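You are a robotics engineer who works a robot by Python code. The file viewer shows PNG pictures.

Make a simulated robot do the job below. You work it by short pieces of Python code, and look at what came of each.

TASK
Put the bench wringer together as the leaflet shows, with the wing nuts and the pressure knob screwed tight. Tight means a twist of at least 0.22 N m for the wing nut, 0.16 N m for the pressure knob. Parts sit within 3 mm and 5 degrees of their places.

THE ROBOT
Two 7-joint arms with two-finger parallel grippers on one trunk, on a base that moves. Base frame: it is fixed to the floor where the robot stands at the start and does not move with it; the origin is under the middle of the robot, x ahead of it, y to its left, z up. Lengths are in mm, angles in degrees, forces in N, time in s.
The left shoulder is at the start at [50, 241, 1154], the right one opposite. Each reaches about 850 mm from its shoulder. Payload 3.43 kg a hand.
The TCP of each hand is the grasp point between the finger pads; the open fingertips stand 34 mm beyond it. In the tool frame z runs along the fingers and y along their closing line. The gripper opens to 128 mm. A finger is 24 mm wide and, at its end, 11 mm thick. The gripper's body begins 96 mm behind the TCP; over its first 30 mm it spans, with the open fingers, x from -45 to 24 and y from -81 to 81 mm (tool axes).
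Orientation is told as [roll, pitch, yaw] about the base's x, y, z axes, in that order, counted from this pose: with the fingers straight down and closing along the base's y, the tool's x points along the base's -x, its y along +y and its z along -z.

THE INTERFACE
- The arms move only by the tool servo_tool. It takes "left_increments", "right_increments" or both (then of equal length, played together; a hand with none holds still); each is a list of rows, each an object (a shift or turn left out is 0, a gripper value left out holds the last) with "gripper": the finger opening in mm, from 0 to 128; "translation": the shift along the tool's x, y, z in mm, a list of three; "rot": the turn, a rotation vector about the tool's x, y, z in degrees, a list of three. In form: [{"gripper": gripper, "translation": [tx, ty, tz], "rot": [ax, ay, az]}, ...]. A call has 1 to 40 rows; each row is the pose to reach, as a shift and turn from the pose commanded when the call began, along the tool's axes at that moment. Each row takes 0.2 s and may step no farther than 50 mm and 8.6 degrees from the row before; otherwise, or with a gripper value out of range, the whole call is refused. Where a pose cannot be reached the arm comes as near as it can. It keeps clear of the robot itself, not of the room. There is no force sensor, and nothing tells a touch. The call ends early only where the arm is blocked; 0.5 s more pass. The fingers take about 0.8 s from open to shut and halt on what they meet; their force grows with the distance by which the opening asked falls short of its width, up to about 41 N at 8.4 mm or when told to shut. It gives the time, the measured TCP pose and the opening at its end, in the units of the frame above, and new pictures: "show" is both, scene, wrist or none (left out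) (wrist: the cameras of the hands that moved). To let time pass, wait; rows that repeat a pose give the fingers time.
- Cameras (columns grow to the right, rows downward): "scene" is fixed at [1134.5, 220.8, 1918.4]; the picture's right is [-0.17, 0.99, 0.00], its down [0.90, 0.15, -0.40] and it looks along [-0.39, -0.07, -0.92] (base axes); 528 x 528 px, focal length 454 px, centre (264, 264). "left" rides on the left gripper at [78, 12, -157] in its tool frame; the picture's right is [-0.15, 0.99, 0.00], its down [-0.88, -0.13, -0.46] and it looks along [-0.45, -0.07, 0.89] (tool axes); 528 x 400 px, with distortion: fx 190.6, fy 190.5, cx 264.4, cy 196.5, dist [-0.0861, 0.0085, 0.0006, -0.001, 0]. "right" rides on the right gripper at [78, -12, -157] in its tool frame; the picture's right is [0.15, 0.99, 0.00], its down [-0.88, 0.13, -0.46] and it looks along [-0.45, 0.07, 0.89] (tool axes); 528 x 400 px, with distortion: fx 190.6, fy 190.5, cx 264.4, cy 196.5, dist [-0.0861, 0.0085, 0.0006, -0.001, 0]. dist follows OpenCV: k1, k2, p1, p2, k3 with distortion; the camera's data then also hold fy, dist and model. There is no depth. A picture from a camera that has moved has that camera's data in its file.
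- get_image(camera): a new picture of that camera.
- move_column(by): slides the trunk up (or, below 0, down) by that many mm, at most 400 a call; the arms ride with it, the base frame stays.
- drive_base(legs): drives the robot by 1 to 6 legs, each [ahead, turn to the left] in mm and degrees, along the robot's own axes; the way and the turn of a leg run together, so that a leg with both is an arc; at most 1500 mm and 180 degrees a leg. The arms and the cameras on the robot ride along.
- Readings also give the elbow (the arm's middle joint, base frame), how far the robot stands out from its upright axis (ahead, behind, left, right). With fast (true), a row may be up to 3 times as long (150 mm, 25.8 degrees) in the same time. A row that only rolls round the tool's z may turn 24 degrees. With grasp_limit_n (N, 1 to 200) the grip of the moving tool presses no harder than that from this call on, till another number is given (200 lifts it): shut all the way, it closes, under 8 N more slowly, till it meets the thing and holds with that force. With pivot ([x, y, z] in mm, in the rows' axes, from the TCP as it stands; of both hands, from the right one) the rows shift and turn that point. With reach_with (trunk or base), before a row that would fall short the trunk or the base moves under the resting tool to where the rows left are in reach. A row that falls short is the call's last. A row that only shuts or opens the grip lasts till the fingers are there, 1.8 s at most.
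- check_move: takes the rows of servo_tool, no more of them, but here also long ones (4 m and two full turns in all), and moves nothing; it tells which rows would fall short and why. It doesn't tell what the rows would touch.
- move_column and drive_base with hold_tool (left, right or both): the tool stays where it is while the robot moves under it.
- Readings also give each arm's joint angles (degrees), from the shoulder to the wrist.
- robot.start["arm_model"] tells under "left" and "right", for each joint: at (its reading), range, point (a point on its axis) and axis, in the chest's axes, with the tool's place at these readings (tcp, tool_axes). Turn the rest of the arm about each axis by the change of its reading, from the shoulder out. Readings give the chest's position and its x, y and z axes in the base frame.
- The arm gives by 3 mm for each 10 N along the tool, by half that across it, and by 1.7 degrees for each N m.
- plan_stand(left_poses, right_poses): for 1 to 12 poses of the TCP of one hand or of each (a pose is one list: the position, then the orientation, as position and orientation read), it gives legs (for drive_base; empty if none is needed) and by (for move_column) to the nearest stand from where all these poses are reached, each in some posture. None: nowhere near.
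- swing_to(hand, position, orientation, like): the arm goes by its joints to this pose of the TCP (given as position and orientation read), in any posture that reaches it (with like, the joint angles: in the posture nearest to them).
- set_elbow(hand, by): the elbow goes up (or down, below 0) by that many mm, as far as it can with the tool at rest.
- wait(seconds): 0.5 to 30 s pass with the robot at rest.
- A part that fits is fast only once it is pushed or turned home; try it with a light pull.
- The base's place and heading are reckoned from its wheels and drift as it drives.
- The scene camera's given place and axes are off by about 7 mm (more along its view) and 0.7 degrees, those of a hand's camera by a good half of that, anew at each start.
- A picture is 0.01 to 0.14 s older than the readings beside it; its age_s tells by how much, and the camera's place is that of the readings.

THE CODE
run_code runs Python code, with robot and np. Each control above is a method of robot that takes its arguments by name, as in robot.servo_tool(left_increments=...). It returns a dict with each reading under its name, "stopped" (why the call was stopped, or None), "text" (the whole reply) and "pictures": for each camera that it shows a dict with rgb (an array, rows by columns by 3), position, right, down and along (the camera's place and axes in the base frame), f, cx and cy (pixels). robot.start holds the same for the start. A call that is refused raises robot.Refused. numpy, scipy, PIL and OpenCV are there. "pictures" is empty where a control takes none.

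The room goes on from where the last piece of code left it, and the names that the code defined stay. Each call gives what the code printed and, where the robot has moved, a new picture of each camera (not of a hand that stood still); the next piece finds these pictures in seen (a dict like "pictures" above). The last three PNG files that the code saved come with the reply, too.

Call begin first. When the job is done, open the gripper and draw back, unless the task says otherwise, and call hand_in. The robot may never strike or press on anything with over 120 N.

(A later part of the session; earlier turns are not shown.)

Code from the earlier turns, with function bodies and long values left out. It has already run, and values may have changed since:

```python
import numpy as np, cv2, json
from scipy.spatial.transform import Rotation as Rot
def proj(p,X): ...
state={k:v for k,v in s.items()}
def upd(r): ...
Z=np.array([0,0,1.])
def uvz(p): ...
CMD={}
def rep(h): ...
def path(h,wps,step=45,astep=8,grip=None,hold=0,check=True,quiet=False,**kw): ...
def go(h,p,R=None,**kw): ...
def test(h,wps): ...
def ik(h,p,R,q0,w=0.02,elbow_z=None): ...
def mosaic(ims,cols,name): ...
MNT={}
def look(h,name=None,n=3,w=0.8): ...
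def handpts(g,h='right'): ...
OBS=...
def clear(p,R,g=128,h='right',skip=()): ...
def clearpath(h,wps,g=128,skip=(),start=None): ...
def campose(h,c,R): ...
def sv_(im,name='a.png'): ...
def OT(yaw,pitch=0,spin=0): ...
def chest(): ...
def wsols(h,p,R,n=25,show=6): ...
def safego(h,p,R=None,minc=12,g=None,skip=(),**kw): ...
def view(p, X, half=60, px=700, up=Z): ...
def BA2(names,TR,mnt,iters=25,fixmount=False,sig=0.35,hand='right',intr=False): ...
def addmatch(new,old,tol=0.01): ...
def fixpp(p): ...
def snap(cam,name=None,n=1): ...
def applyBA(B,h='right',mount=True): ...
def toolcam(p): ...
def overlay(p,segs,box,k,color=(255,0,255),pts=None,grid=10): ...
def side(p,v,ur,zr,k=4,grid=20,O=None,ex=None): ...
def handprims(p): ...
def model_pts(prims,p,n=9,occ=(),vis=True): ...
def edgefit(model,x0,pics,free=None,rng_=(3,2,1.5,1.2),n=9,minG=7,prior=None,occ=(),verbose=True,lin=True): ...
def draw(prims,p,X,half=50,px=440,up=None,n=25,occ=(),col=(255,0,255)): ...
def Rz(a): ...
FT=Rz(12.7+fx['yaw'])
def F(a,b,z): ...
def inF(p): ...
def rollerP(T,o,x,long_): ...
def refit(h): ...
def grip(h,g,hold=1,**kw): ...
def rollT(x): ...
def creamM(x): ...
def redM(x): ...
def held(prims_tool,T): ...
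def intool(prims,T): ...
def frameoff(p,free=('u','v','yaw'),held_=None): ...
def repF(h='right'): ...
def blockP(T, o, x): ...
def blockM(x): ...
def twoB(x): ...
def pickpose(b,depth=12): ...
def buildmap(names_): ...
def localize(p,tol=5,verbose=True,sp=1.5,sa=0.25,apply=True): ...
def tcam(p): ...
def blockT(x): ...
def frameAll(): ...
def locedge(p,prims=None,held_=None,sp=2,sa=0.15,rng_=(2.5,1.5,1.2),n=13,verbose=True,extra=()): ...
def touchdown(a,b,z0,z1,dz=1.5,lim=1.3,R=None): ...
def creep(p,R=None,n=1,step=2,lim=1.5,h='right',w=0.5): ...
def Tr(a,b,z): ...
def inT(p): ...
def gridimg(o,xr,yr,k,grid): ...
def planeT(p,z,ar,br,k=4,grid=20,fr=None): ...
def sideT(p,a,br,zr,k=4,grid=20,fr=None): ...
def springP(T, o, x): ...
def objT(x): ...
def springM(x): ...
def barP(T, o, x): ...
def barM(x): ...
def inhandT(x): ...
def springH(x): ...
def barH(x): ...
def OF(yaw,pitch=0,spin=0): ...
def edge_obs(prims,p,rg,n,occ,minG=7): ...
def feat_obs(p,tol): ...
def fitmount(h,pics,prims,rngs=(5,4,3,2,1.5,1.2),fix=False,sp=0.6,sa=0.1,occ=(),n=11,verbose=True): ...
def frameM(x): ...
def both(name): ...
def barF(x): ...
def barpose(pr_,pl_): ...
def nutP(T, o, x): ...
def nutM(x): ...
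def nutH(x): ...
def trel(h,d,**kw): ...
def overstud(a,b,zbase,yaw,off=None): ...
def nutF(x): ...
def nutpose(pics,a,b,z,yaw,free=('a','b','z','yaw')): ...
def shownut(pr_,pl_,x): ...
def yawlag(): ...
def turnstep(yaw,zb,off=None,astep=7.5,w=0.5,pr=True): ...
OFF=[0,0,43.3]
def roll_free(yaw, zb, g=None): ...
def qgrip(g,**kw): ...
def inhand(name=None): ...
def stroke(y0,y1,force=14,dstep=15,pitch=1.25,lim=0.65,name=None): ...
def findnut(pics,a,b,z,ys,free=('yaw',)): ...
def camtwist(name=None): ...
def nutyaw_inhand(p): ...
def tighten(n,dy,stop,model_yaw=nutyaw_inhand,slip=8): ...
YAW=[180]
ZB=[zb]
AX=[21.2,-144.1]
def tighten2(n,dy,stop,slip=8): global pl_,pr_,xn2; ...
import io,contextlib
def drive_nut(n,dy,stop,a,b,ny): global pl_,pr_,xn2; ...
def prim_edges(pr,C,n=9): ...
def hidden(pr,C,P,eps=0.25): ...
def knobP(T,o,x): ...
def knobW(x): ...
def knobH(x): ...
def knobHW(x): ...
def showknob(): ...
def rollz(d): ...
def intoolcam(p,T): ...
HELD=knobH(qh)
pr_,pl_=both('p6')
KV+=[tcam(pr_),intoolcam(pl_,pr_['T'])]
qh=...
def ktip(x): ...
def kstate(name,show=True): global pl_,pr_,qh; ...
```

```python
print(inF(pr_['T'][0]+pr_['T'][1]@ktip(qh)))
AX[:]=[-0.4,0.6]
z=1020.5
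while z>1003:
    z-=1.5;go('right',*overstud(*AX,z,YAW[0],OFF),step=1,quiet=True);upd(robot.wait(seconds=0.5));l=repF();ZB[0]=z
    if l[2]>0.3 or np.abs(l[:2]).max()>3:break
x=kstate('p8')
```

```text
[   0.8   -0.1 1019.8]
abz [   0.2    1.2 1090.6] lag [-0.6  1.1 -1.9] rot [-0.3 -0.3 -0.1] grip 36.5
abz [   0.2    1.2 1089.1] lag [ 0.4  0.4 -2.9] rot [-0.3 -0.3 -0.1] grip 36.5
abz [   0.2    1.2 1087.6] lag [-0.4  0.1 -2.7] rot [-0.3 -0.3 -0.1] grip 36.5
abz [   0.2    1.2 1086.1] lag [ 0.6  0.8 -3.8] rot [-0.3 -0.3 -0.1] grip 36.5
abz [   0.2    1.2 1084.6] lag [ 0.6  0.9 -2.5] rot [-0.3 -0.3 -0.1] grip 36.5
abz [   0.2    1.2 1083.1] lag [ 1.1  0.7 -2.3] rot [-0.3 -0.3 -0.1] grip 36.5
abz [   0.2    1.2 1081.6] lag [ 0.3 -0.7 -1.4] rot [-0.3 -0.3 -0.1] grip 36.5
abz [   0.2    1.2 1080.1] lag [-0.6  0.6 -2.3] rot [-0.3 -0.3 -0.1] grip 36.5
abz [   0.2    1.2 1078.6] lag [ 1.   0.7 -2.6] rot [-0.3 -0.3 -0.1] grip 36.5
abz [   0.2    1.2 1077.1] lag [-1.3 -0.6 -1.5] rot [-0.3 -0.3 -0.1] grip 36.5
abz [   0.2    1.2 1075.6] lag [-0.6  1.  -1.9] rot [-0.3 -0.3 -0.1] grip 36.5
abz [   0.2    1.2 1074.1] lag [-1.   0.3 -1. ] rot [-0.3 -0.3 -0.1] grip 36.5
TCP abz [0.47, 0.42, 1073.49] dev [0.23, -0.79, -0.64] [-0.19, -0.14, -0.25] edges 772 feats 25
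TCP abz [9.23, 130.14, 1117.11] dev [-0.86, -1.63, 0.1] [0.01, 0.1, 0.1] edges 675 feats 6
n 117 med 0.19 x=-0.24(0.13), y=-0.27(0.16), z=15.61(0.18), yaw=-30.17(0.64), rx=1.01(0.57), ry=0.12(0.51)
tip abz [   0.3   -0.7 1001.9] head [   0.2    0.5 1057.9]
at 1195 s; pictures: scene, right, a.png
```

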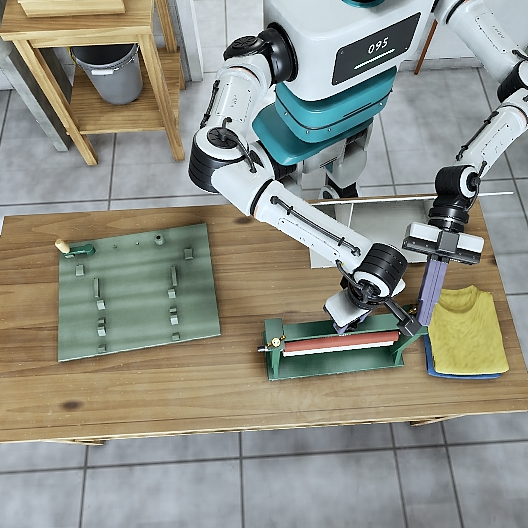

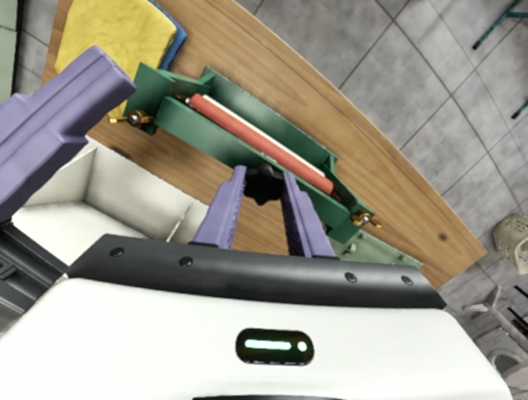

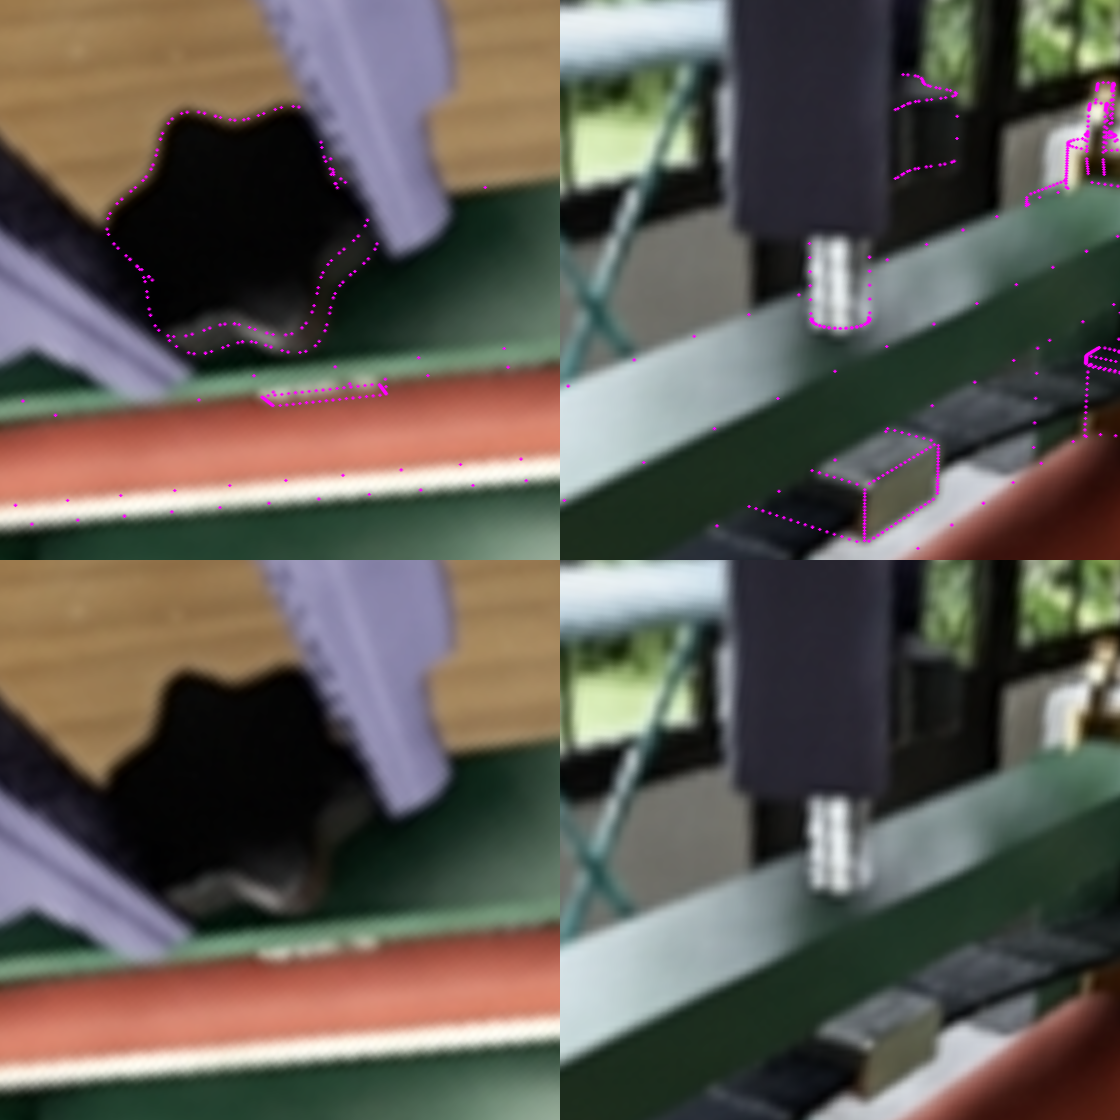

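```python
while z>990:
    z-=1.2;go('right',*overstud(*AX,z,YAW[0],OFF),step=1,quiet=True);upd(robot.wait(seconds=0.5));l=repF();ZB[0]=z
    if l[2]>0.3 or np.abs(l[:2]).max()>3:break
x=kstate('p9')
```

```text
abz [   0.2    1.2 1072.9] lag [ 0.8  0.4 -1.7] rot [-0.3 -0.3 -0.1] grip 36.3
abz [   0.2    1.2 1071.7] lag [ 0.8  0.4 -0.5] rot [-0.3 -0.3 -0.1] grip 36.3
abz [   0.2    1.2 1070.5] lag [0.8 0.4 0.7] rot [-0.3 -0.3 -0.1] grip 36.3
TCP abz [0.82, 0.47, 1071.99] dev [0.59, -0.74, 1.46] [-0.18, -0.14, -0.17] edges 775 feats 29
TCP abz [8.82, 130.09, 1117.48] dev [-1.27, -1.68, 0.47] [0.02, 0.04, 0.09] edges 681 feats 9
n 102 med 0.18 x=-0.10(0.15), y=-1.06(0.16), z=15.47(0.22), yaw=-28.02(0.62), rx=4.57(0.61), ry=2.56(0.38)
tip abz [   2.7   -3.4 1000.8] head [   0.3    1.3 1056.5]
at 1200 s; pictures: scene, a.png
```

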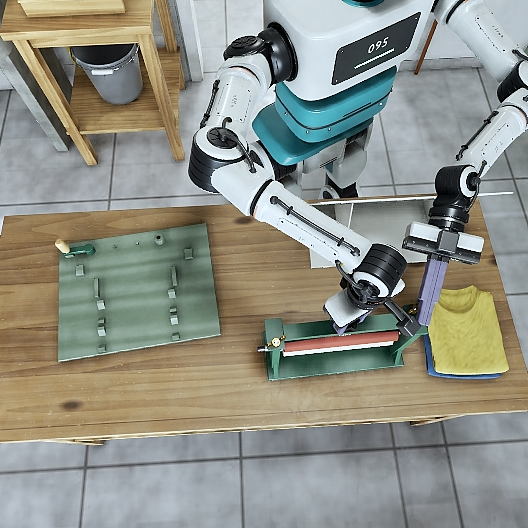

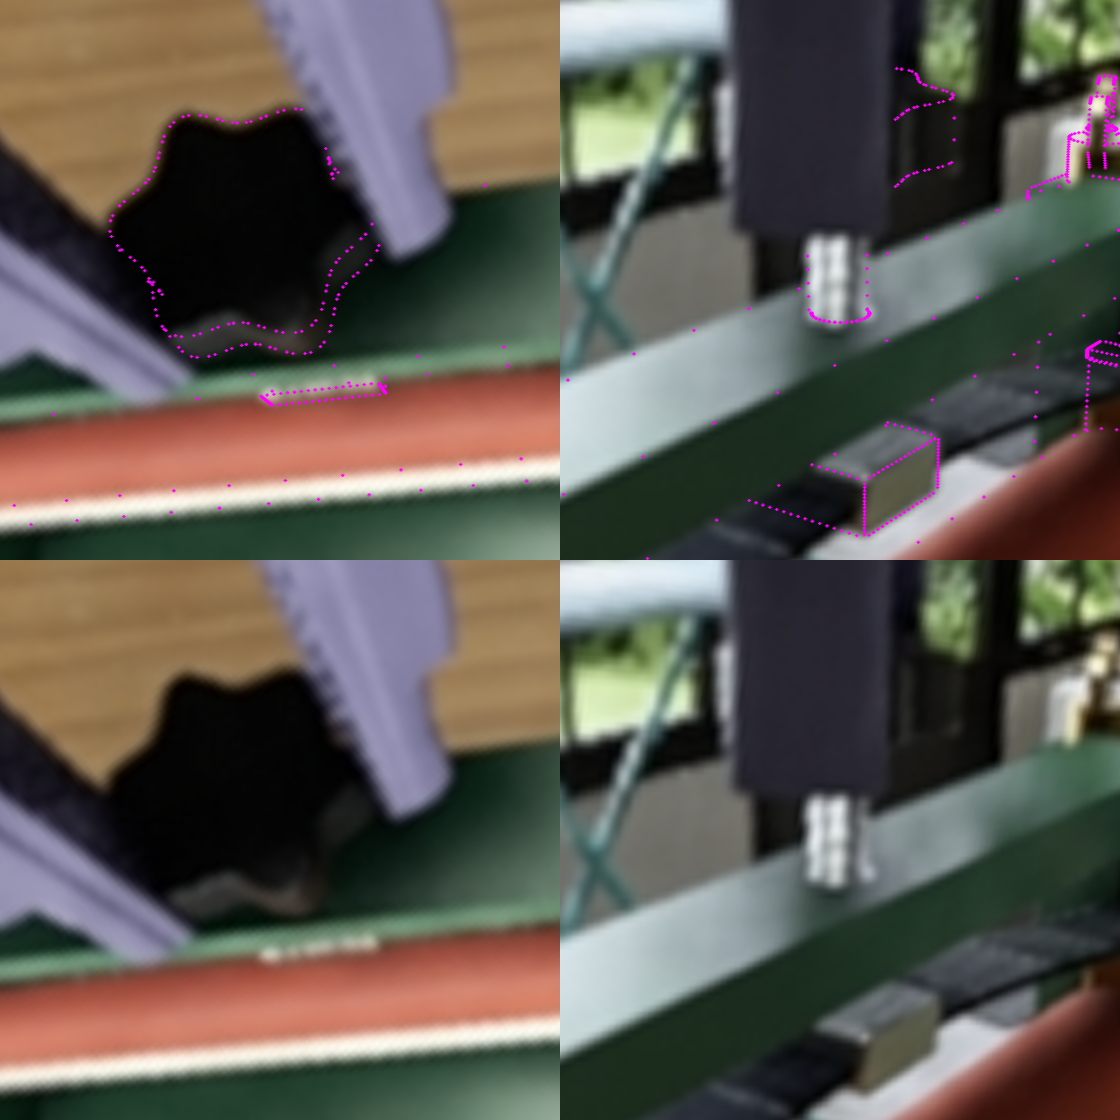

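```python
from scipy.spatial import cKDTree
PL=CMD['left'][0]+handpts(0,'left')@CMD['left'][1].T;tr_=cKDTree(PL)
print([(y,round(tr_.query(F(0,0,1062)+handpts(56,'right')@OF(y).T)[0].min())) for y in range(200,-130,-20)])
def kturn(y1,dstep=20,pitch=1.5,lim=0.7):
    out=[];g0=state['right_gripper_width']
    while YAW[0]>y1+0.01:
        y=max(y1,YAW[0]-dstep);yl,l=turnstep(y,ZB[0]-(YAW[0]-y)/360*pitch,OFF,pr=False)
        out.append((round(y),round(float(yl),2),round(float(l[2]),1)))
        if yl>lim or abs(state['right_gripper_width']-g0)>0.8 or l[2]>2.5 or l[2]<-4.8 or np.abs(l[:2]).max()>3.2:print('HALT',yl,l,state['right_gripper_width']);print(out);return False
    print(out);return True
ZB[0]+=0.6
kturn(125)
x=kstate('p10');print(state['right_joint angles'])
```

```text
[(200, 31), (180, 43), (160, 36), (140, 41), (120, 50), (100, 55), (80, 32), (60, 39), (40, 37), (20, 41), (0, 44), (-20, 36), (-40, 21), (-60, 17), (-80, 27), (-100, 47), (-120, 39)]
[(185, -0.02, 0.1), (165, 0.18, 0.0), (145, 0.18, 0.1), (125, 0.08, 0.5)]
TCP abz [0.48, -0.39, 1072.46] dev [0.17, -0.47, 1.66] [-0.08, 0.22, -0.02] edges 533 feats 61
TCP abz [8.76, 130.12, 1117.57] dev [-1.33, -1.65, 0.56] [0.02, 0.06, 0.1] edges 678 feats 7
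n 216 med 0.19 x=-0.32(0.09), y=-0.42(0.09), z=15.71(0.08), yaw=-29.55(0.49), rx=0.39(0.23), ry=0.15(0.28)
tip abz [  -0.    -0.2 1000.8] head [   0.6    0.1 1056.8]
[-61.9, 141.6, 54.4, 70.5, 116.3, -82.5, -76.8]
at 1207 s; pictures: scene, right, a.png
```

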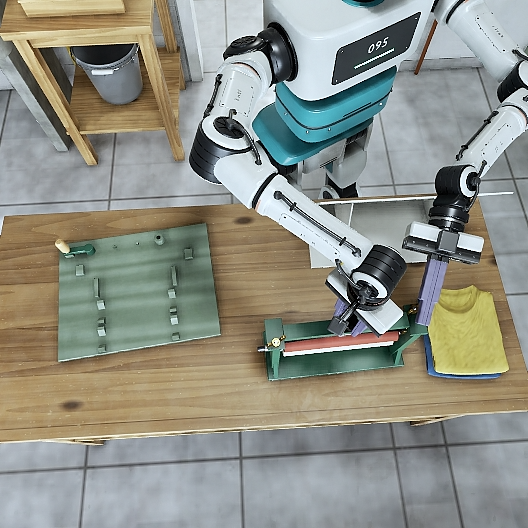

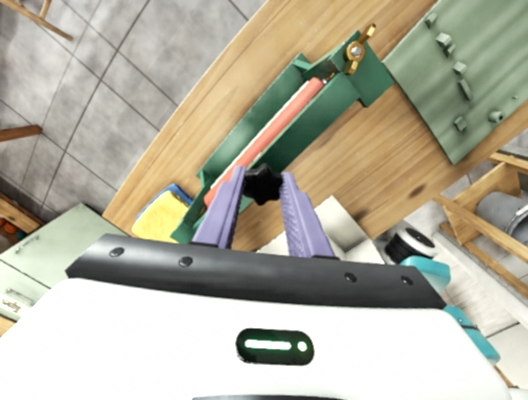

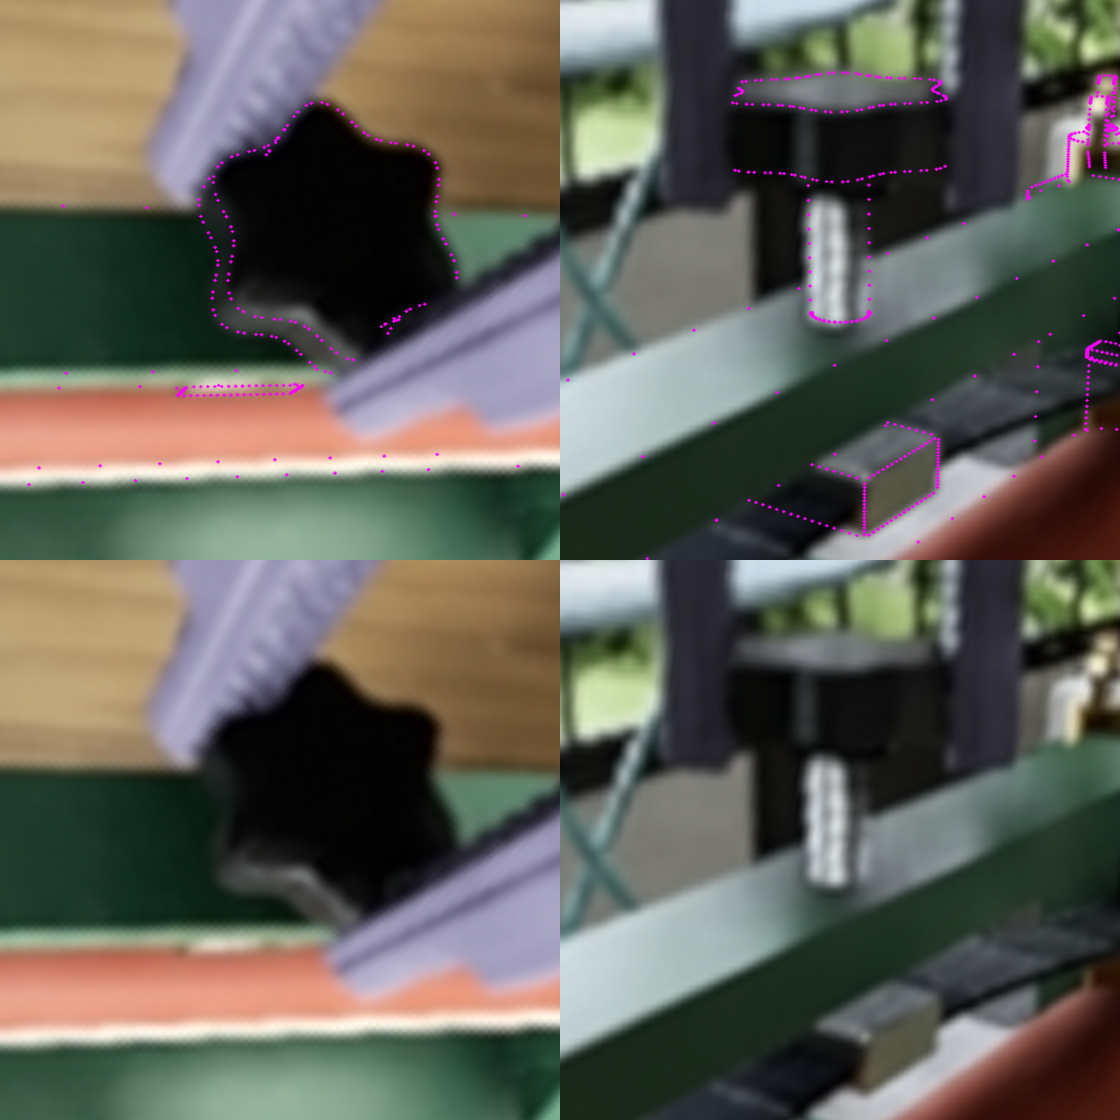

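```python
safego('left',CMD['left'][0]+FT@np.array([-6,15,0.]),None)
ok=kturn(-55);x=kstate('p11',False)
if ok:ok=kturn(-95)
print(state['right_joint angles'])
```

```text
left uvz [ 907.7  296.1 1118.3] ori [  0.2 -69.8  -6. ] err [-2.1 -1.   1.3] [ 0.1  0.2 -0. ] grip 0.1 j [84, 6, -87, 78, 36, -32, 52]
[(105, 0.28, 0.5), (85, -0.02, 0.5), (65, 0.08, 0.5), (45, 0.48, -0.4), (25, 0.08, -0.4), (5, 0.28, -0.4), (-15, -0.02, -0.4), (-35, 0.08, -1.2), (-55, 0.38, -1.1)]
TCP abz [-0.14, 0.62, 1070.94] dev [0.96, -0.5, 0.89] [0.02, -0.09, 0.33] edges 448 feats 48
TCP abz [2.83, 145.58, 1117.61] dev [-1.25, -1.19, 0.6] [0.08, -0.02, -0.18] edges 712 feats 6
n 206 med 0.26 x=0.08(0.16), y=-0.47(0.16), z=14.46(0.11), yaw=-29.32(0.83), rx=0.18(0.32), ry=0.30(0.33)
tip abz [  -0.3    0.7 1000.5] head [  -0.6    0.4 1056.5]
[(-75, -0.02, -1.2), (-95, 0.18, -1.2)]
[-56.1, 145.7, 42.3, 70.9, 125.3, -76.8, 140.2]
at 1224 s; pictures: scene, right, left
```

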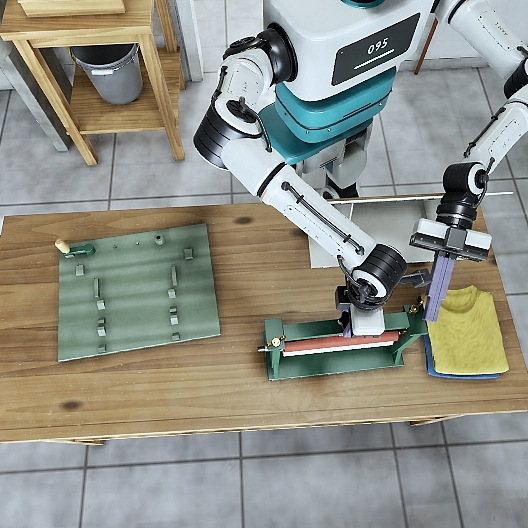

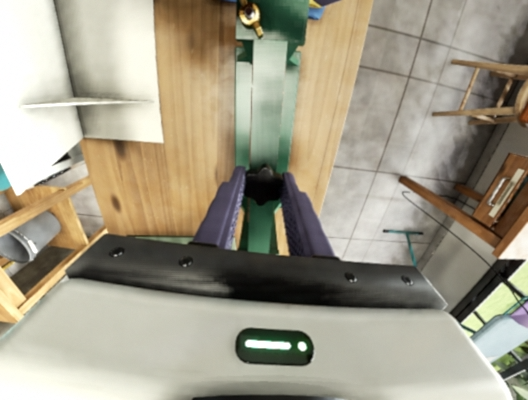

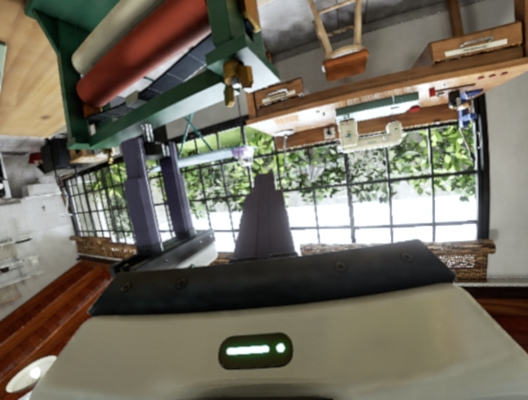

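```python
def knobF(x):return knobP(FT@Rz(x['yaw'])@Rot.from_euler('xy',[x['tilt'],x['roll']],degrees=True).as_matrix(),F(x['a'],x['b'],x['z']),x)
qf=dict(qh,a=0,b=0,z=1056.5,yaw=-95-30+240,tilt=0,roll=0,L=56)
def kmeas(name,yaw,show=False):
    global qf,pr_,pl_,HELD
    HELD=intool(knobF(dict(qf,yaw=yaw)),CMD['right'])
    with contextlib.redirect_stdout(io.StringIO()):pr_,pl_=both(name)
    best=[]
    for y in yaw+np.arange(-30,30,4.):
        e=edge_obs(knobF(dict(qf,yaw=y)),pr_,1.2,10,frameAll(),minG=5)
        best.append(((e[3]**2*np.exp(-(((proj(pr_,e[0])-e[1])*e[2]).sum(1)/0.7)**2)).sum(),y))
    qf=edgefit(knobF,dict(qf,yaw=max(best)[1]),[pr_,pl_],free=['a','b','z','yaw'],rng_=(2,1.5,1),n=16,occ=frameAll(),verbose=False)
    print(f"knob a {qf['a']:.2f} b {qf['b']:.2f} top {qf['z']:.2f} tip {qf['z']-56:.2f} yaw {qf['yaw']:.1f} (expected {yaw:.1f}) TCP",np.round(inF(pr_['T'][0]),2))
    if show:
        X=F(0,0,qf['z']-30)
        mosaic([draw(frameAll()+knobF(qf),pr_,X,50,560,n=16),draw(frameAll()+knobF(qf),pl_,X,50,560,n=16),draw([],pr_,X,50,560),draw([],pl_,X,50,560)],2,'a.png')
    return qf
qgrip(54);OFF[:]=[0,0,71.6];AX[:]=[0,0.3]
roll_free(125,ZB[0]+1)
kmeas('p12',115,True);print(ZB,yawlag())
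```

```text
knob a 0.29 b 0.11 top 1056.39 tip 1000.39 yaw 115.5 (expected 115.0) TCP [   0.1    0.7 1069.7]
[999.2499999999993] (np.float64(-0.019765942933100245), array([ 1.6,  1.1, -2.6]))
at 1230 s; pictures: scene, right, a.png
```

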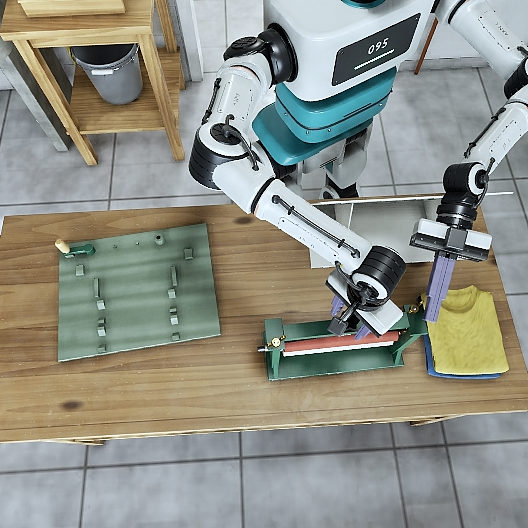

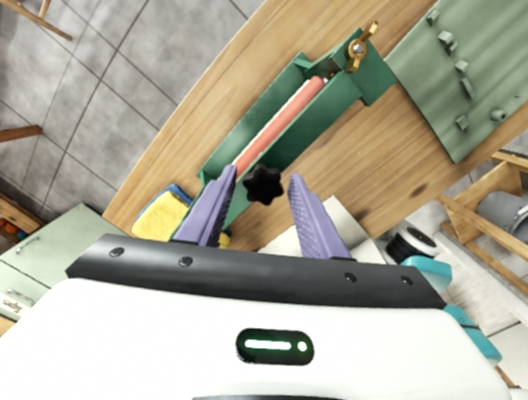

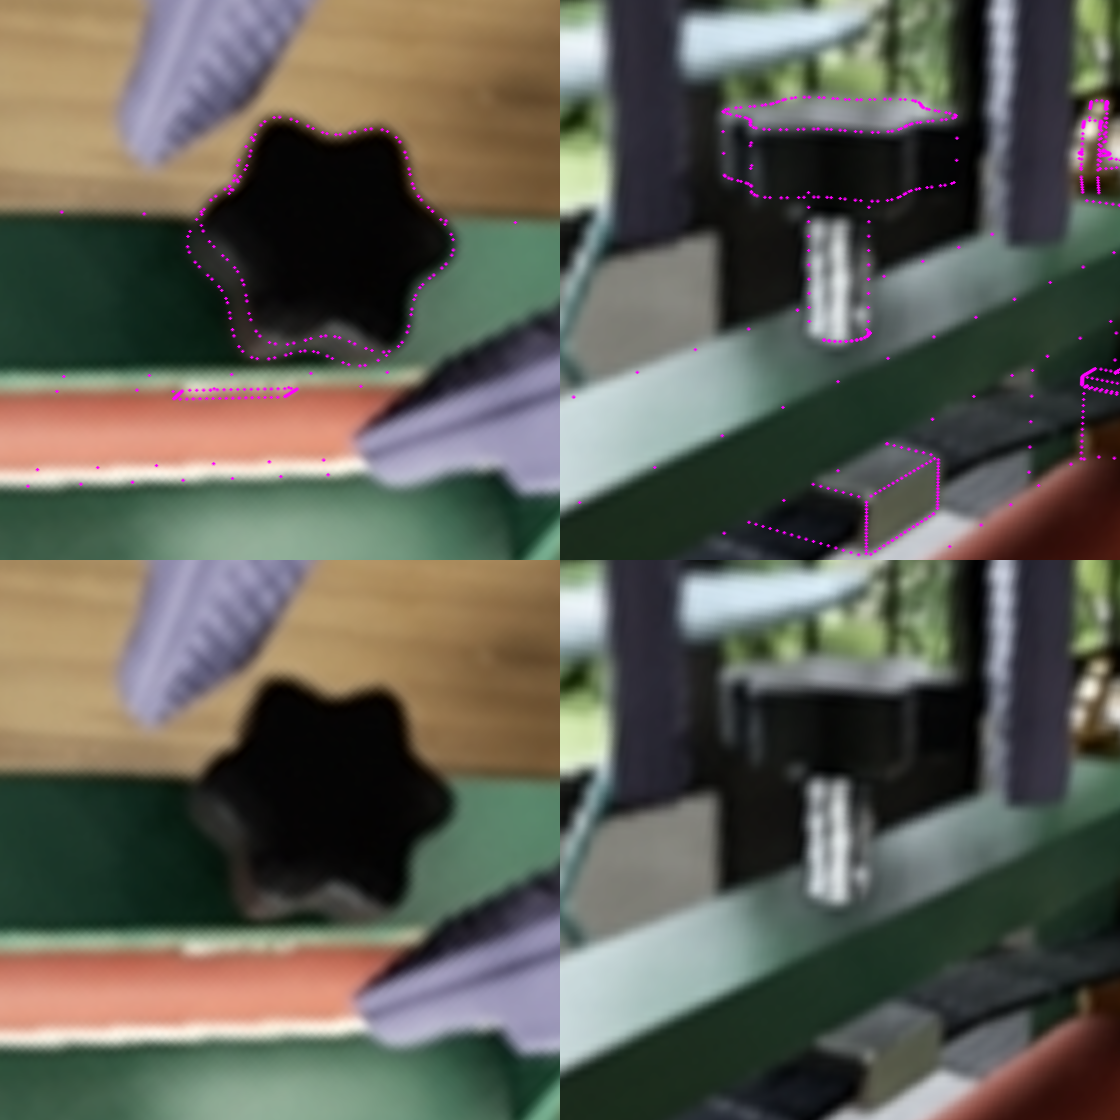

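```python
def kstroke(force=20,push=1.0,pitch=1.5,sweep=300,dstep=20,name='pk',show=False,lim=0.7):
    y0=qf['yaw']+30;y0+=60*np.floor((212-y0)/60)
    roll_free(y0,qf['z']-56+0.8);qgrip(44);g=qgrip(0,grasp_limit_n=force)
    if push:turnstep(YAW[0],ZB[0]-push,OFF,pr=False)
    ok=kturn(y0-sweep,dstep,pitch,lim);ye=YAW[0];print('grip',g,state['right_gripper_width'])
    qgrip(54);roll_free(125,ZB[0]+1)
    kmeas(name,(ye-30-95)%60+95,show);return ok
kstroke(push=1.8)
```

```text
[(185, -0.07, -0.7), (165, 0.03, -0.7), (145, 0.03, -0.7), (125, 0.13, -0.8), (105, 0.03, -0.8), (85, -0.07, -0.7), (65, 0.03, -0.7), (45, 0.03, -2.7), (25, -0.07, -2.7), (5, -0.27, -2.8), (-15, -0.17, -2.8), (-35, -0.07, -2.8), (-55, -0.07, -2.7), (-75, -0.07, -2.7), (-95, -0.17, -2.3)]
grip 36.5 36.5
knob a 0.26 b 0.57 top 1055.10 tip 999.10 yaw 115.6 (expected 115.5) TCP [  -0.2    0.3 1070. ]
at 1263 s; pictures: scene
```

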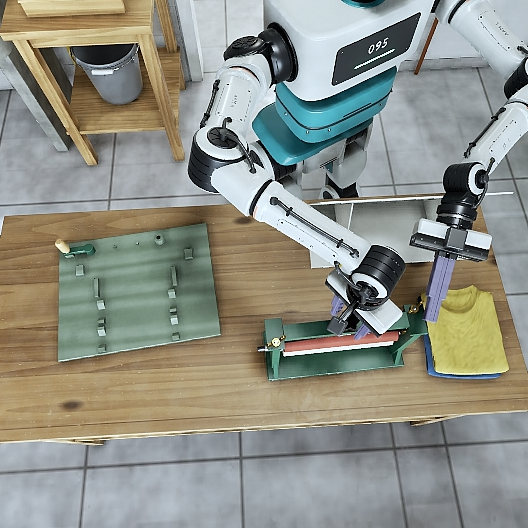

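```python
for i in range(3):
    if not kstroke(push=0.5,lim=0.6,show=(i==2)):break
```

```text
[(186, -0.04, -1.9), (166, -0.14, -1.9), (146, -0.14, -1.8), (126, 0.26, -1.9), (106, 0.16, -1.9), (86, -0.04, -1.9), (66, -0.04, -1.9), (46, -0.04, -1.9), (26, -0.14, -1.8), (6, -0.14, -2.5), (-14, -0.04, -2.5), (-34, -0.14, -2.4), (-54, -0.24, -2.4), (-74, -0.04, -2.4), (-94, 0.06, -2.4)]
grip 36.5 36.6
knob a 0.25 b 0.31 top 1053.63 tip 997.63 yaw 115.5 (expected 115.6) TCP [   0.1    0.5 1070.2]
[(186, -0.04, -4.3), (166, 0.16, -4.4), (146, -0.34, -4.4), (126, 0.16, -4.4), (106, -0.24, -3.7), (86, 0.16, -3.7), (66, -0.24, -3.6), (46, 0.16, -3.7), (26, -0.24, -3.7), (6, 0.26, -3.7), (-14, -0.24, -3.7), (-34, 0.26, -3.2), (-54, -0.24, -3.2), (-74, 0.16, -3.2), (-94, -0.14, -3.2)]
grip 36.5 36.5
knob a 0.15 b 0.49 top 1052.57 tip 996.57 yaw 115.2 (expected 115.5) TCP [   0.1    0.6 1068.1]
HALT 0.888066826200211 [ 0.6  1.1 -3.6] 40.1
[(185, -0.21, -2.9), (165, -0.01, -2.9), (145, 0.19, -2.9), (125, -0.11, -2.8), (105, 0.29, -2.9), (85, -0.31, -2.9), (65, 0.19, -2.9), (45, -0.21, -2.9), (25, -0.11, -2.9), (5, -0.11, -3.3), (-15, -0.01, -3.3), (-35, 0.49, -3.3), (-55, 0.89, -3.6)]
grip 36.7 40.1
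knob a -0.04 b 0.67 top 1051.55 tip 995.55 yaw 114.8 (expected 95.2) TCP [  -0.3    1.  1067.5]
at 1357 s; pictures: scene, a.png
```

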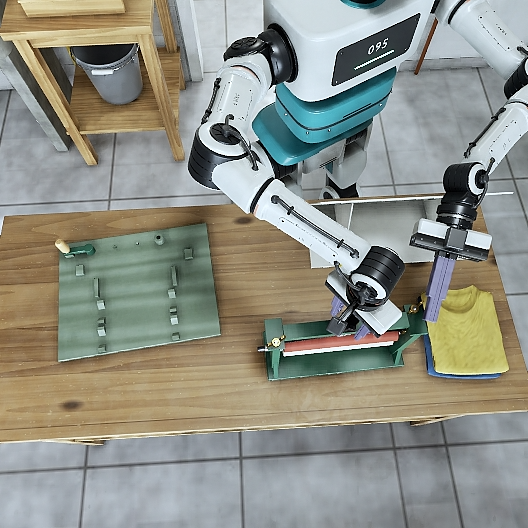

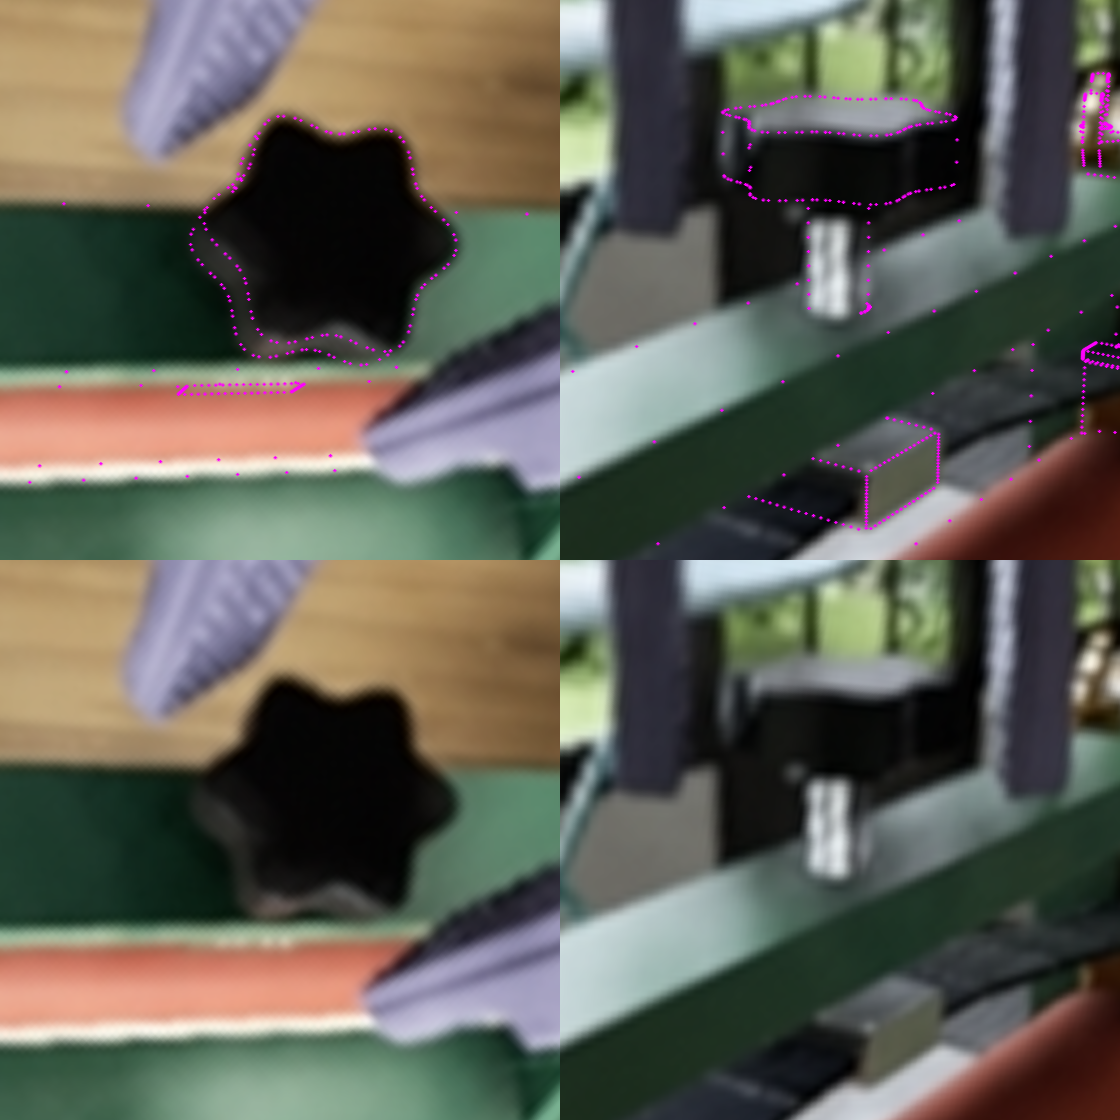

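```python
go('right',CMD['right'][0]+Z*75,None);ZB[0]+=75
roll_free(20,ZB[0])
c=uvz(F(0,0,0));OBS['knob']=((c[0]-22,c[0]+22),(c[1]-22,c[1]+22),(1000,1053))
res=[]
for yaw in(30,45,60,75,90):
  for pitch in(-65,-80,-90):
    for ca,cb in((-110,-130),(-140,-110),(-130,-150),(-150,-70),(-100,-170)):
        P,R=campose('right',F(ca,cb,998),OF(yaw,pitch))
        cl=clear(P,R,0)
        cam=dict(position=F(ca,cb,998),right=R@MNT['right'][1][:,0],down=R@MNT['right'][1][:,1],along=R@MNT['right'][1][:,2],f=190.6,cx=264,cy=196)
        uv=proj(cam,F(0,0,997))[0]
        if cl[0]>18 and 30<uv[0]<500 and 20<uv[1]<225:
            c_,Rc=chest();q,e=ik('right',Rc.T@(P-c_),Rc.T@R,np.array(state['right_joint angles'],float),0.002)
            res.append((yaw,pitch,ca,cb,cl,np.round(uv).tolist(),round(e,1),np.round(q).astype(int).tolist()))
for r in res:print(r)
```

```text
right uvz [ 916.   152.2 1139.5] ori [  0.1  -0.2 141. ] err [ 1.3  1.5 -3.9] [ 0.   0.2 -0.2] grip 53.8 j [-58, 143, 60, 65, 117, -92, -78]
(45, -90, -150, -70, (23, 'bar'), [184.0, 84.0], np.float64(0.0), [-65, 112, 26, 125, 123, 52, -38])
(60, -90, -140, -110, (22, 'bar'), [175.0, 82.0], np.float64(0.0), [-58, 99, 22, 120, 84, 34, -8])
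(60, -90, -150, -70, (24, 'bar'), [106.0, 71.0], np.float64(0.0), [-65, 108, 27, 122, 100, 40, -20])
(75, -90, -140, -110, (22, 'bar'), [94.0, 69.0], np.float64(0.0), [-10, 46, 9, 115, 122, -40, -69])
(90, -90, -130, -150, (21, 'bar'), [66.0, 64.0], np.float64(0.0), [-14, 61, 7, 107, 151, -54, -90])
at 1360 s; pictures: scene, right
```

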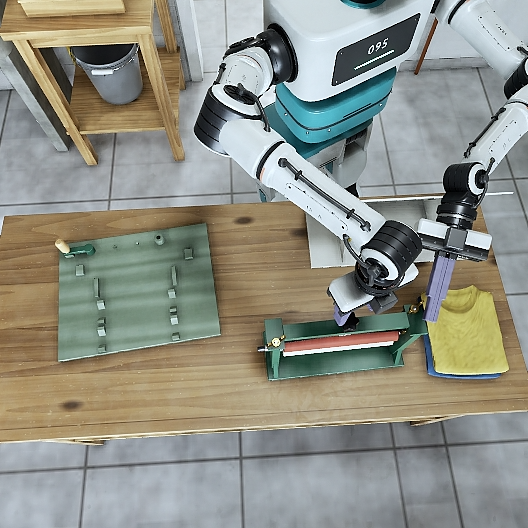

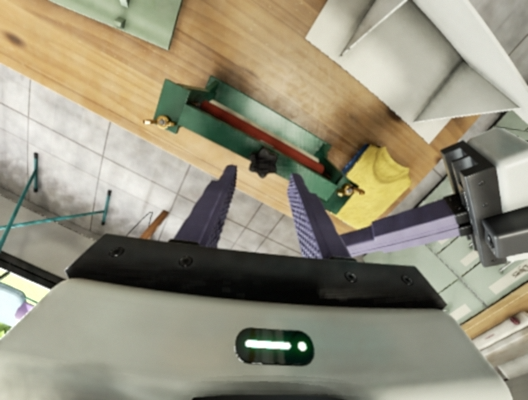

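```python
res=[]
for yaw in(0,15,30,45):
  for pitch in(-55,-65,-75):
    for ca in(-160,-180,-200,-220):
      for cb in(-60,-90,-120):
       for cz in(1015,1030):
        P,R=campose('right',F(ca,cb,cz),OF(yaw,pitch))
        cl=clear(P,R,0)
        cam=dict(position=F(ca,cb,cz),right=R@MNT['right'][1][:,0],down=R@MNT['right'][1][:,1],along=R@MNT['right'][1][:,2],f=190.6,cx=264,cy=196)
        uv=proj(cam,F(0,0,997))[0]
        if cl[0]>20 and 30<uv[0]<500 and 20<uv[1]<225 and (uv[1]<160 or abs(uv[0]-264)>50):
            res.append((round(np.hypot(ca,cb)),yaw,pitch,ca,cb,cz,cl,np.round(uv).tolist()))
res.sort()
for r in res[:14]:
    P,R=campose('right',F(*r[3:6]),OF(r[1],r[2]))
    c_,Rc=chest();q,e=ik('right',Rc.T@(P-c_),Rc.T@R,np.array(state['right_joint angles'],float),0.002)
    print(r,np.round(q).astype(int).tolist())
```

```text
at 1360 s; pictures: none, as the robot has not moved
```

```python
print(MNT['right'])
for yaw,pitch,ca,cb,cz in[(15,-65,-220,-90,1030),(30,-65,-220,-120,1030),(0,-75,-220,-120,1030),(45,-75,-200,-120,1030),(60,-70,-180,-120,1020),(30,-75,-260,-120,1030),(70,-70,-160,-140,1020)]:
    P,R=campose('right',F(ca,cb,cz),OF(yaw,pitch))
    cam=dict(position=F(ca,cb,cz),right=R@MNT['right'][1][:,0],down=R@MNT['right'][1][:,1],along=R@MNT['right'][1][:,2],f=190.6,cx=264,cy=196)
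    c_,Rc=chest();q,e=ik('right',Rc.T@(P-c_),Rc.T@R,np.array(state['right_joint angles'],float),0.002)
    print((yaw,pitch,ca,cb,cz),np.round(inF(P)),clear(P,R,0),np.round(proj(cam,F(0,0,997))[0]),round(e,1),np.round(q).astype(int).tolist())
```

```text
(array([  74.6,  -10.4, -151.4]), array([[ 0.1, -0.9, -0.5],
       [ 1. ,  0.1,  0.1],
       [-0. , -0.5,  0.9]]))
(15, -65, -220, -90, 1030) [ -60.  -36. 1034.] (0, 'lf2') [279. 165.] 0.0 [-57, 111, 29, 139, 2, -69, 112]
(30, -65, -220, -120, 1030) [ -79.  -27. 1034.] (0, 'bar') [250. 162.] 0.0 [-16, 74, -2, 140, 11, -48, 65]
(0, -75, -220, -120, 1030) [ -54. -110. 1063.] (15, 'lf2') [365. 140.] 0.0 [-8, 64, -11, 142, -13, -78, 77]
(45, -75, -200, -120, 1030) [ -90.    4. 1063.] (14, 'lf2') [209. 117.] 0.0 [-21, 57, 11, 136, 34, -31, 25]
(60, -70, -180, -120, 1020) [-105.   30. 1038.] (14, 'lf2') [158. 134.] 0.0 [-65, 91, 41, 129, -6, -7, 82]
(30, -75, -260, -120, 1030) [-122.  -28. 1063.] (0, 'lf2') [241. 128.] 24.9 [-22, 100, -18, 143, -36, -52, 120]
(70, -70, -160, -140, 1020) [-112.   21. 1038.] (27, 'bar') [146. 131.] 0.0 [-29, 83, 10, 123, 131, -15, -61]
at 1360 s; pictures: none, as the robot has not moved
```

```python
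res=[];c_,Rc=chest()
for yaw in(-45,-60,-75):
  for pitch in(-65,-75,-85):
    for ca in(-110,-130,-150):
      for cb in(120,150,180):
        cz=1015
        P,R=campose('left',F(ca,cb,cz),OF(yaw,pitch))
        cl=clear(P,R,0,'left')
        M=R@MNT['left'][1];cam=dict(position=F(ca,cb,cz),right=M[:,0],down=M[:,1],along=M[:,2],f=190.6,cx=264,cy=196)
        uv=proj(cam,F(0,0,997))[0]
        if cl[0]>12:
            q,e=ik('left',Rc.T@(P-c_),Rc.T@R,np.array(state['left_joint angles'],float),0.002)
            res.append((round(np.hypot(ca,cb)),yaw,pitch,ca,cb,cz,cl,np.round(uv).tolist(),round(float(e),1),np.round(q).astype(int).tolist()))
for r in sorted(res)[:30]:print(r)
```

```text
(163, -75, -85, -110, 120, 1015, (15, 'nutL'), [378.0, 71.0], 0.0, [63, -16, -63, 43, 129, -48, -83])
at 1360 s; pictures: none, as the robot has not moved
```

```python
res=[]
for yaw in(-60,-70,-80,-90):
  for pitch in(-70,-80,-90):
    for ca in(-110,-130,-150):
      for cb in(120,160):
       for cz in(1010,1030):
        P,R=campose('left',F(ca,cb,cz),OF(yaw,pitch))
        cl=clear(P,R,0,'left')
        M=R@MNT['left'][1];cam=dict(position=F(ca,cb,cz),right=M[:,0],down=M[:,1],along=M[:,2],f=190.6,cx=264,cy=196)
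        uv=proj(cam,F(0,0,997))[0]
        if cl[0]>18:
            q,e=ik('left',Rc.T@(P-c_),Rc.T@R,np.array(state['left_joint angles'],float),0.002)
            res.append((round(np.hypot(ca,cb)),yaw,pitch,ca,cb,cz,cl,np.round(uv).tolist(),round(float(e),1),np.round(q).astype(int).tolist()))
for r in sorted(res)[:30]:print(r)
```

```text
(163, -90, -90, -110, 120, 1030, (23, 'nutL'), [496.0, -24.0], 0.0, [68, -19, -65, 33, 142, -68, -92])
(163, -90, -80, -110, 120, 1030, (26, 'nutL'), [472.0, 38.0], 0.0, [72, -19, -75, 33, 144, -64, -89])
(163, -90, -70, -110, 120, 1030, (28, 'bar'), [459.0, 86.0], 0.0, [74, -22, -76, 31, 134, -64, -83])
(163, -80, -90, -110, 120, 1030, (27, 'nutL'), [416.0, 4.0], 0.0, [61, -17, -55, 42, 127, -57, -85])
(163, -80, -80, -110, 120, 1030, (27, 'nutL'), [404.0, 60.0], 0.0, [70, -16, -74, 41, 140, -51, -83])
(163, -80, -70, -110, 120, 1030, (22, 'bar'), [398.0, 104.0], 0.0, [71, -19, -73, 38, 126, -53, -75])
(177, -90, -90, -130, 120, 1010, (24, 'lf2'), [524.0, 24.0], 0.0, [59, -16, -56, 43, 128, -66, -87])
(177, -90, -90, -130, 120, 1030, (27, 'lf2'), [545.0, -34.0], 0.0, [66, -13, -69, 46, 144, -61, -89])
(177, -90, -80, -130, 120, 1010, (24, 'lf2'), [506.0, 75.0], 0.0, [66, -15, -72, 44, 136, -60, -85])
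(177, -90, -80, -130, 120, 1030, (25, 'lf2'), [514.0, 30.0], 0.0, [70, -13, -75, 46, 141, -59, -84])
(177, -90, -70, -130, 120, 1010, (19, 'bar'), [497.0, 117.0], 0.0, [69, -16, -75, 43, 129, -60, -79])
(177, -90, -70, -130, 120, 1030, (25, 'lf2'), [497.0, 80.0], 0.0, [71, -16, -75, 45, 129, -59, -77])
(177, -80, -70, -130, 120, 1030, (28, 'lf2'), [425.0, 101.0], 0.0, [70, -14, -75, 49, 124, -49, -69])
(194, -90, -90, -110, 160, 1030, (28, 'nutL'), [427.0, 13.0], 0.0, [69, -13, -68, 37, 147, -69, -92])
(194, -90, -80, -110, 160, 1030, (23, 'nutL'), [415.0, 66.0], 0.0, [73, -13, -78, 37, 148, -65, -89])
(194, -90, -70, -110, 160, 1030, (19, 'nutL'), [409.0, 110.0], 0.0, [73, -15, -75, 37, 133, -65, -82])
(194, -80, -90, -110, 160, 1030, (26, 'nutL'), [367.0, 30.0], 0.0, [61, -12, -54, 45, 127, -59, -84])
(194, -80, -80, -110, 160, 1030, (21, 'nutL'), [362.0, 81.0], 0.0, [73, -10, -79, 45, 148, -52, -86])
(206, -90, -90, -130, 160, 1010, (21, 'lf2'), [452.0, 45.0], 0.0, [85, -9, -116, 46, 26, 63, 66])
(206, -90, -90, -130, 160, 1030, (25, 'lf2'), [461.0, 6.0], 0.0, [64, -8, -64, 49, 141, -65, -87])
(206, -90, -80, -130, 160, 1010, (22, 'lf2'), [441.0, 92.0], 0.0, [61, -11, -59, 47, 122, -67, -81])
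(206, -90, -80, -130, 160, 1030, (23, 'lf2'), [444.0, 61.0], 0.0, [70, -8, -75, 49, 142, -61, -84])
(206, -90, -70, -130, 160, 1010, (21, 'bar'), [437.0, 132.0], 0.0, [69, -10, -76, 47, 131, -61, -80])
(206, -90, -70, -130, 160, 1030, (22, 'lf2'), [436.0, 105.0], 0.0, [72, -10, -77, 49, 133, -60, -78])
(206, -80, -70, -130, 160, 1030, (26, 'lf2'), [382.0, 119.0], 0.0, [70, -8, -75, 53, 126, -50, -70])
at 1360 s; pictures: none, as the robot has not moved
```

```python
safego('right',F(30,-170,1165),OF(10))
LW0=CMD['left']
pL2,RL2=campose('left',F(-130,120,1024),OF(-80,-72));print(inF(pL2))
wl=[(F(-40,90,1150),OF(-45,-72)),(pL2+Z*95,RL2),(pL2,RL2)]
print(clearpath('left',wl,0),test('left',wl))
```

```text
right uvz [ 953.8  -18.2 1161.2] ori [ 0.1  0.1 26.3] err [-1.3 -0.8 -3.8] [0.  0.1 0.1] grip 53.8 j [-45, 132, 40, 59, 121, -94, 14]
[-110.1  -49.6 1049. ]
[(33, 'lf2'), (48, 'lf2'), (23, 'lf2')] every row is in reach
at 1361 s; pictures: scene, right
```

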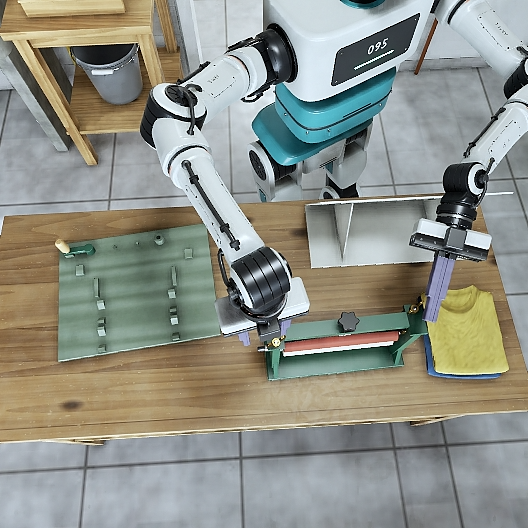

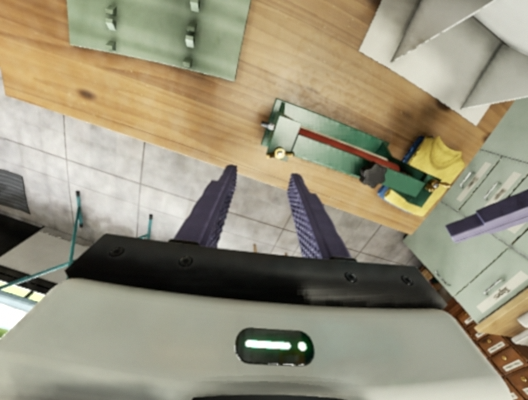

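```python
path('left',wl[:2]);print('elbow',uvz(np.array(state['left_elbow'])))
go('left',pL2,RL2,step=20);print('elbow',uvz(np.array(state['left_elbow'])))
pl_=look('left','u0',5)
fitmount('left',[pl_],frameAll(),rngs=(3,2,1.5,1.2),fix=True,occ=knobF(qf),sp=1.0,sa=0.2)
X=F(0,0,1012)
mosaic([draw(frameAll()+knobF(qf),pl_,X,50,640,n=16),draw([],pl_,X,50,640)],2,'a.png')
```

```text
left uvz [ 806.4   94.2 1145. ] ori [  0.2 -71.7 -64.2] err [-1.5  0.1  1. ] [ 0.3  0.1 -0.2] grip 0.1 j [108, -17, -125, 54, 33, 44, 80]
elbow [ 502.1  442.5 1306.5]
left uvz [ 806.5   93.6 1050.2] ori [  0.4 -71.9 -64.3] err [-1.4 -0.5  1.2] [ 0.1 -0.1 -0.1] grip 0.1 j [92, -16, -120, 50, 19, 41, 78]
elbow [ 507.8  449.3 1228.6]
TCP abz [-110.07, -51.45, 1049.66] dev [-0.01, -1.88, 0.68] [-0.03, -0.1, -0.3] edges 473 feats 18
at 1366 s; pictures: scene, left, a.png
```

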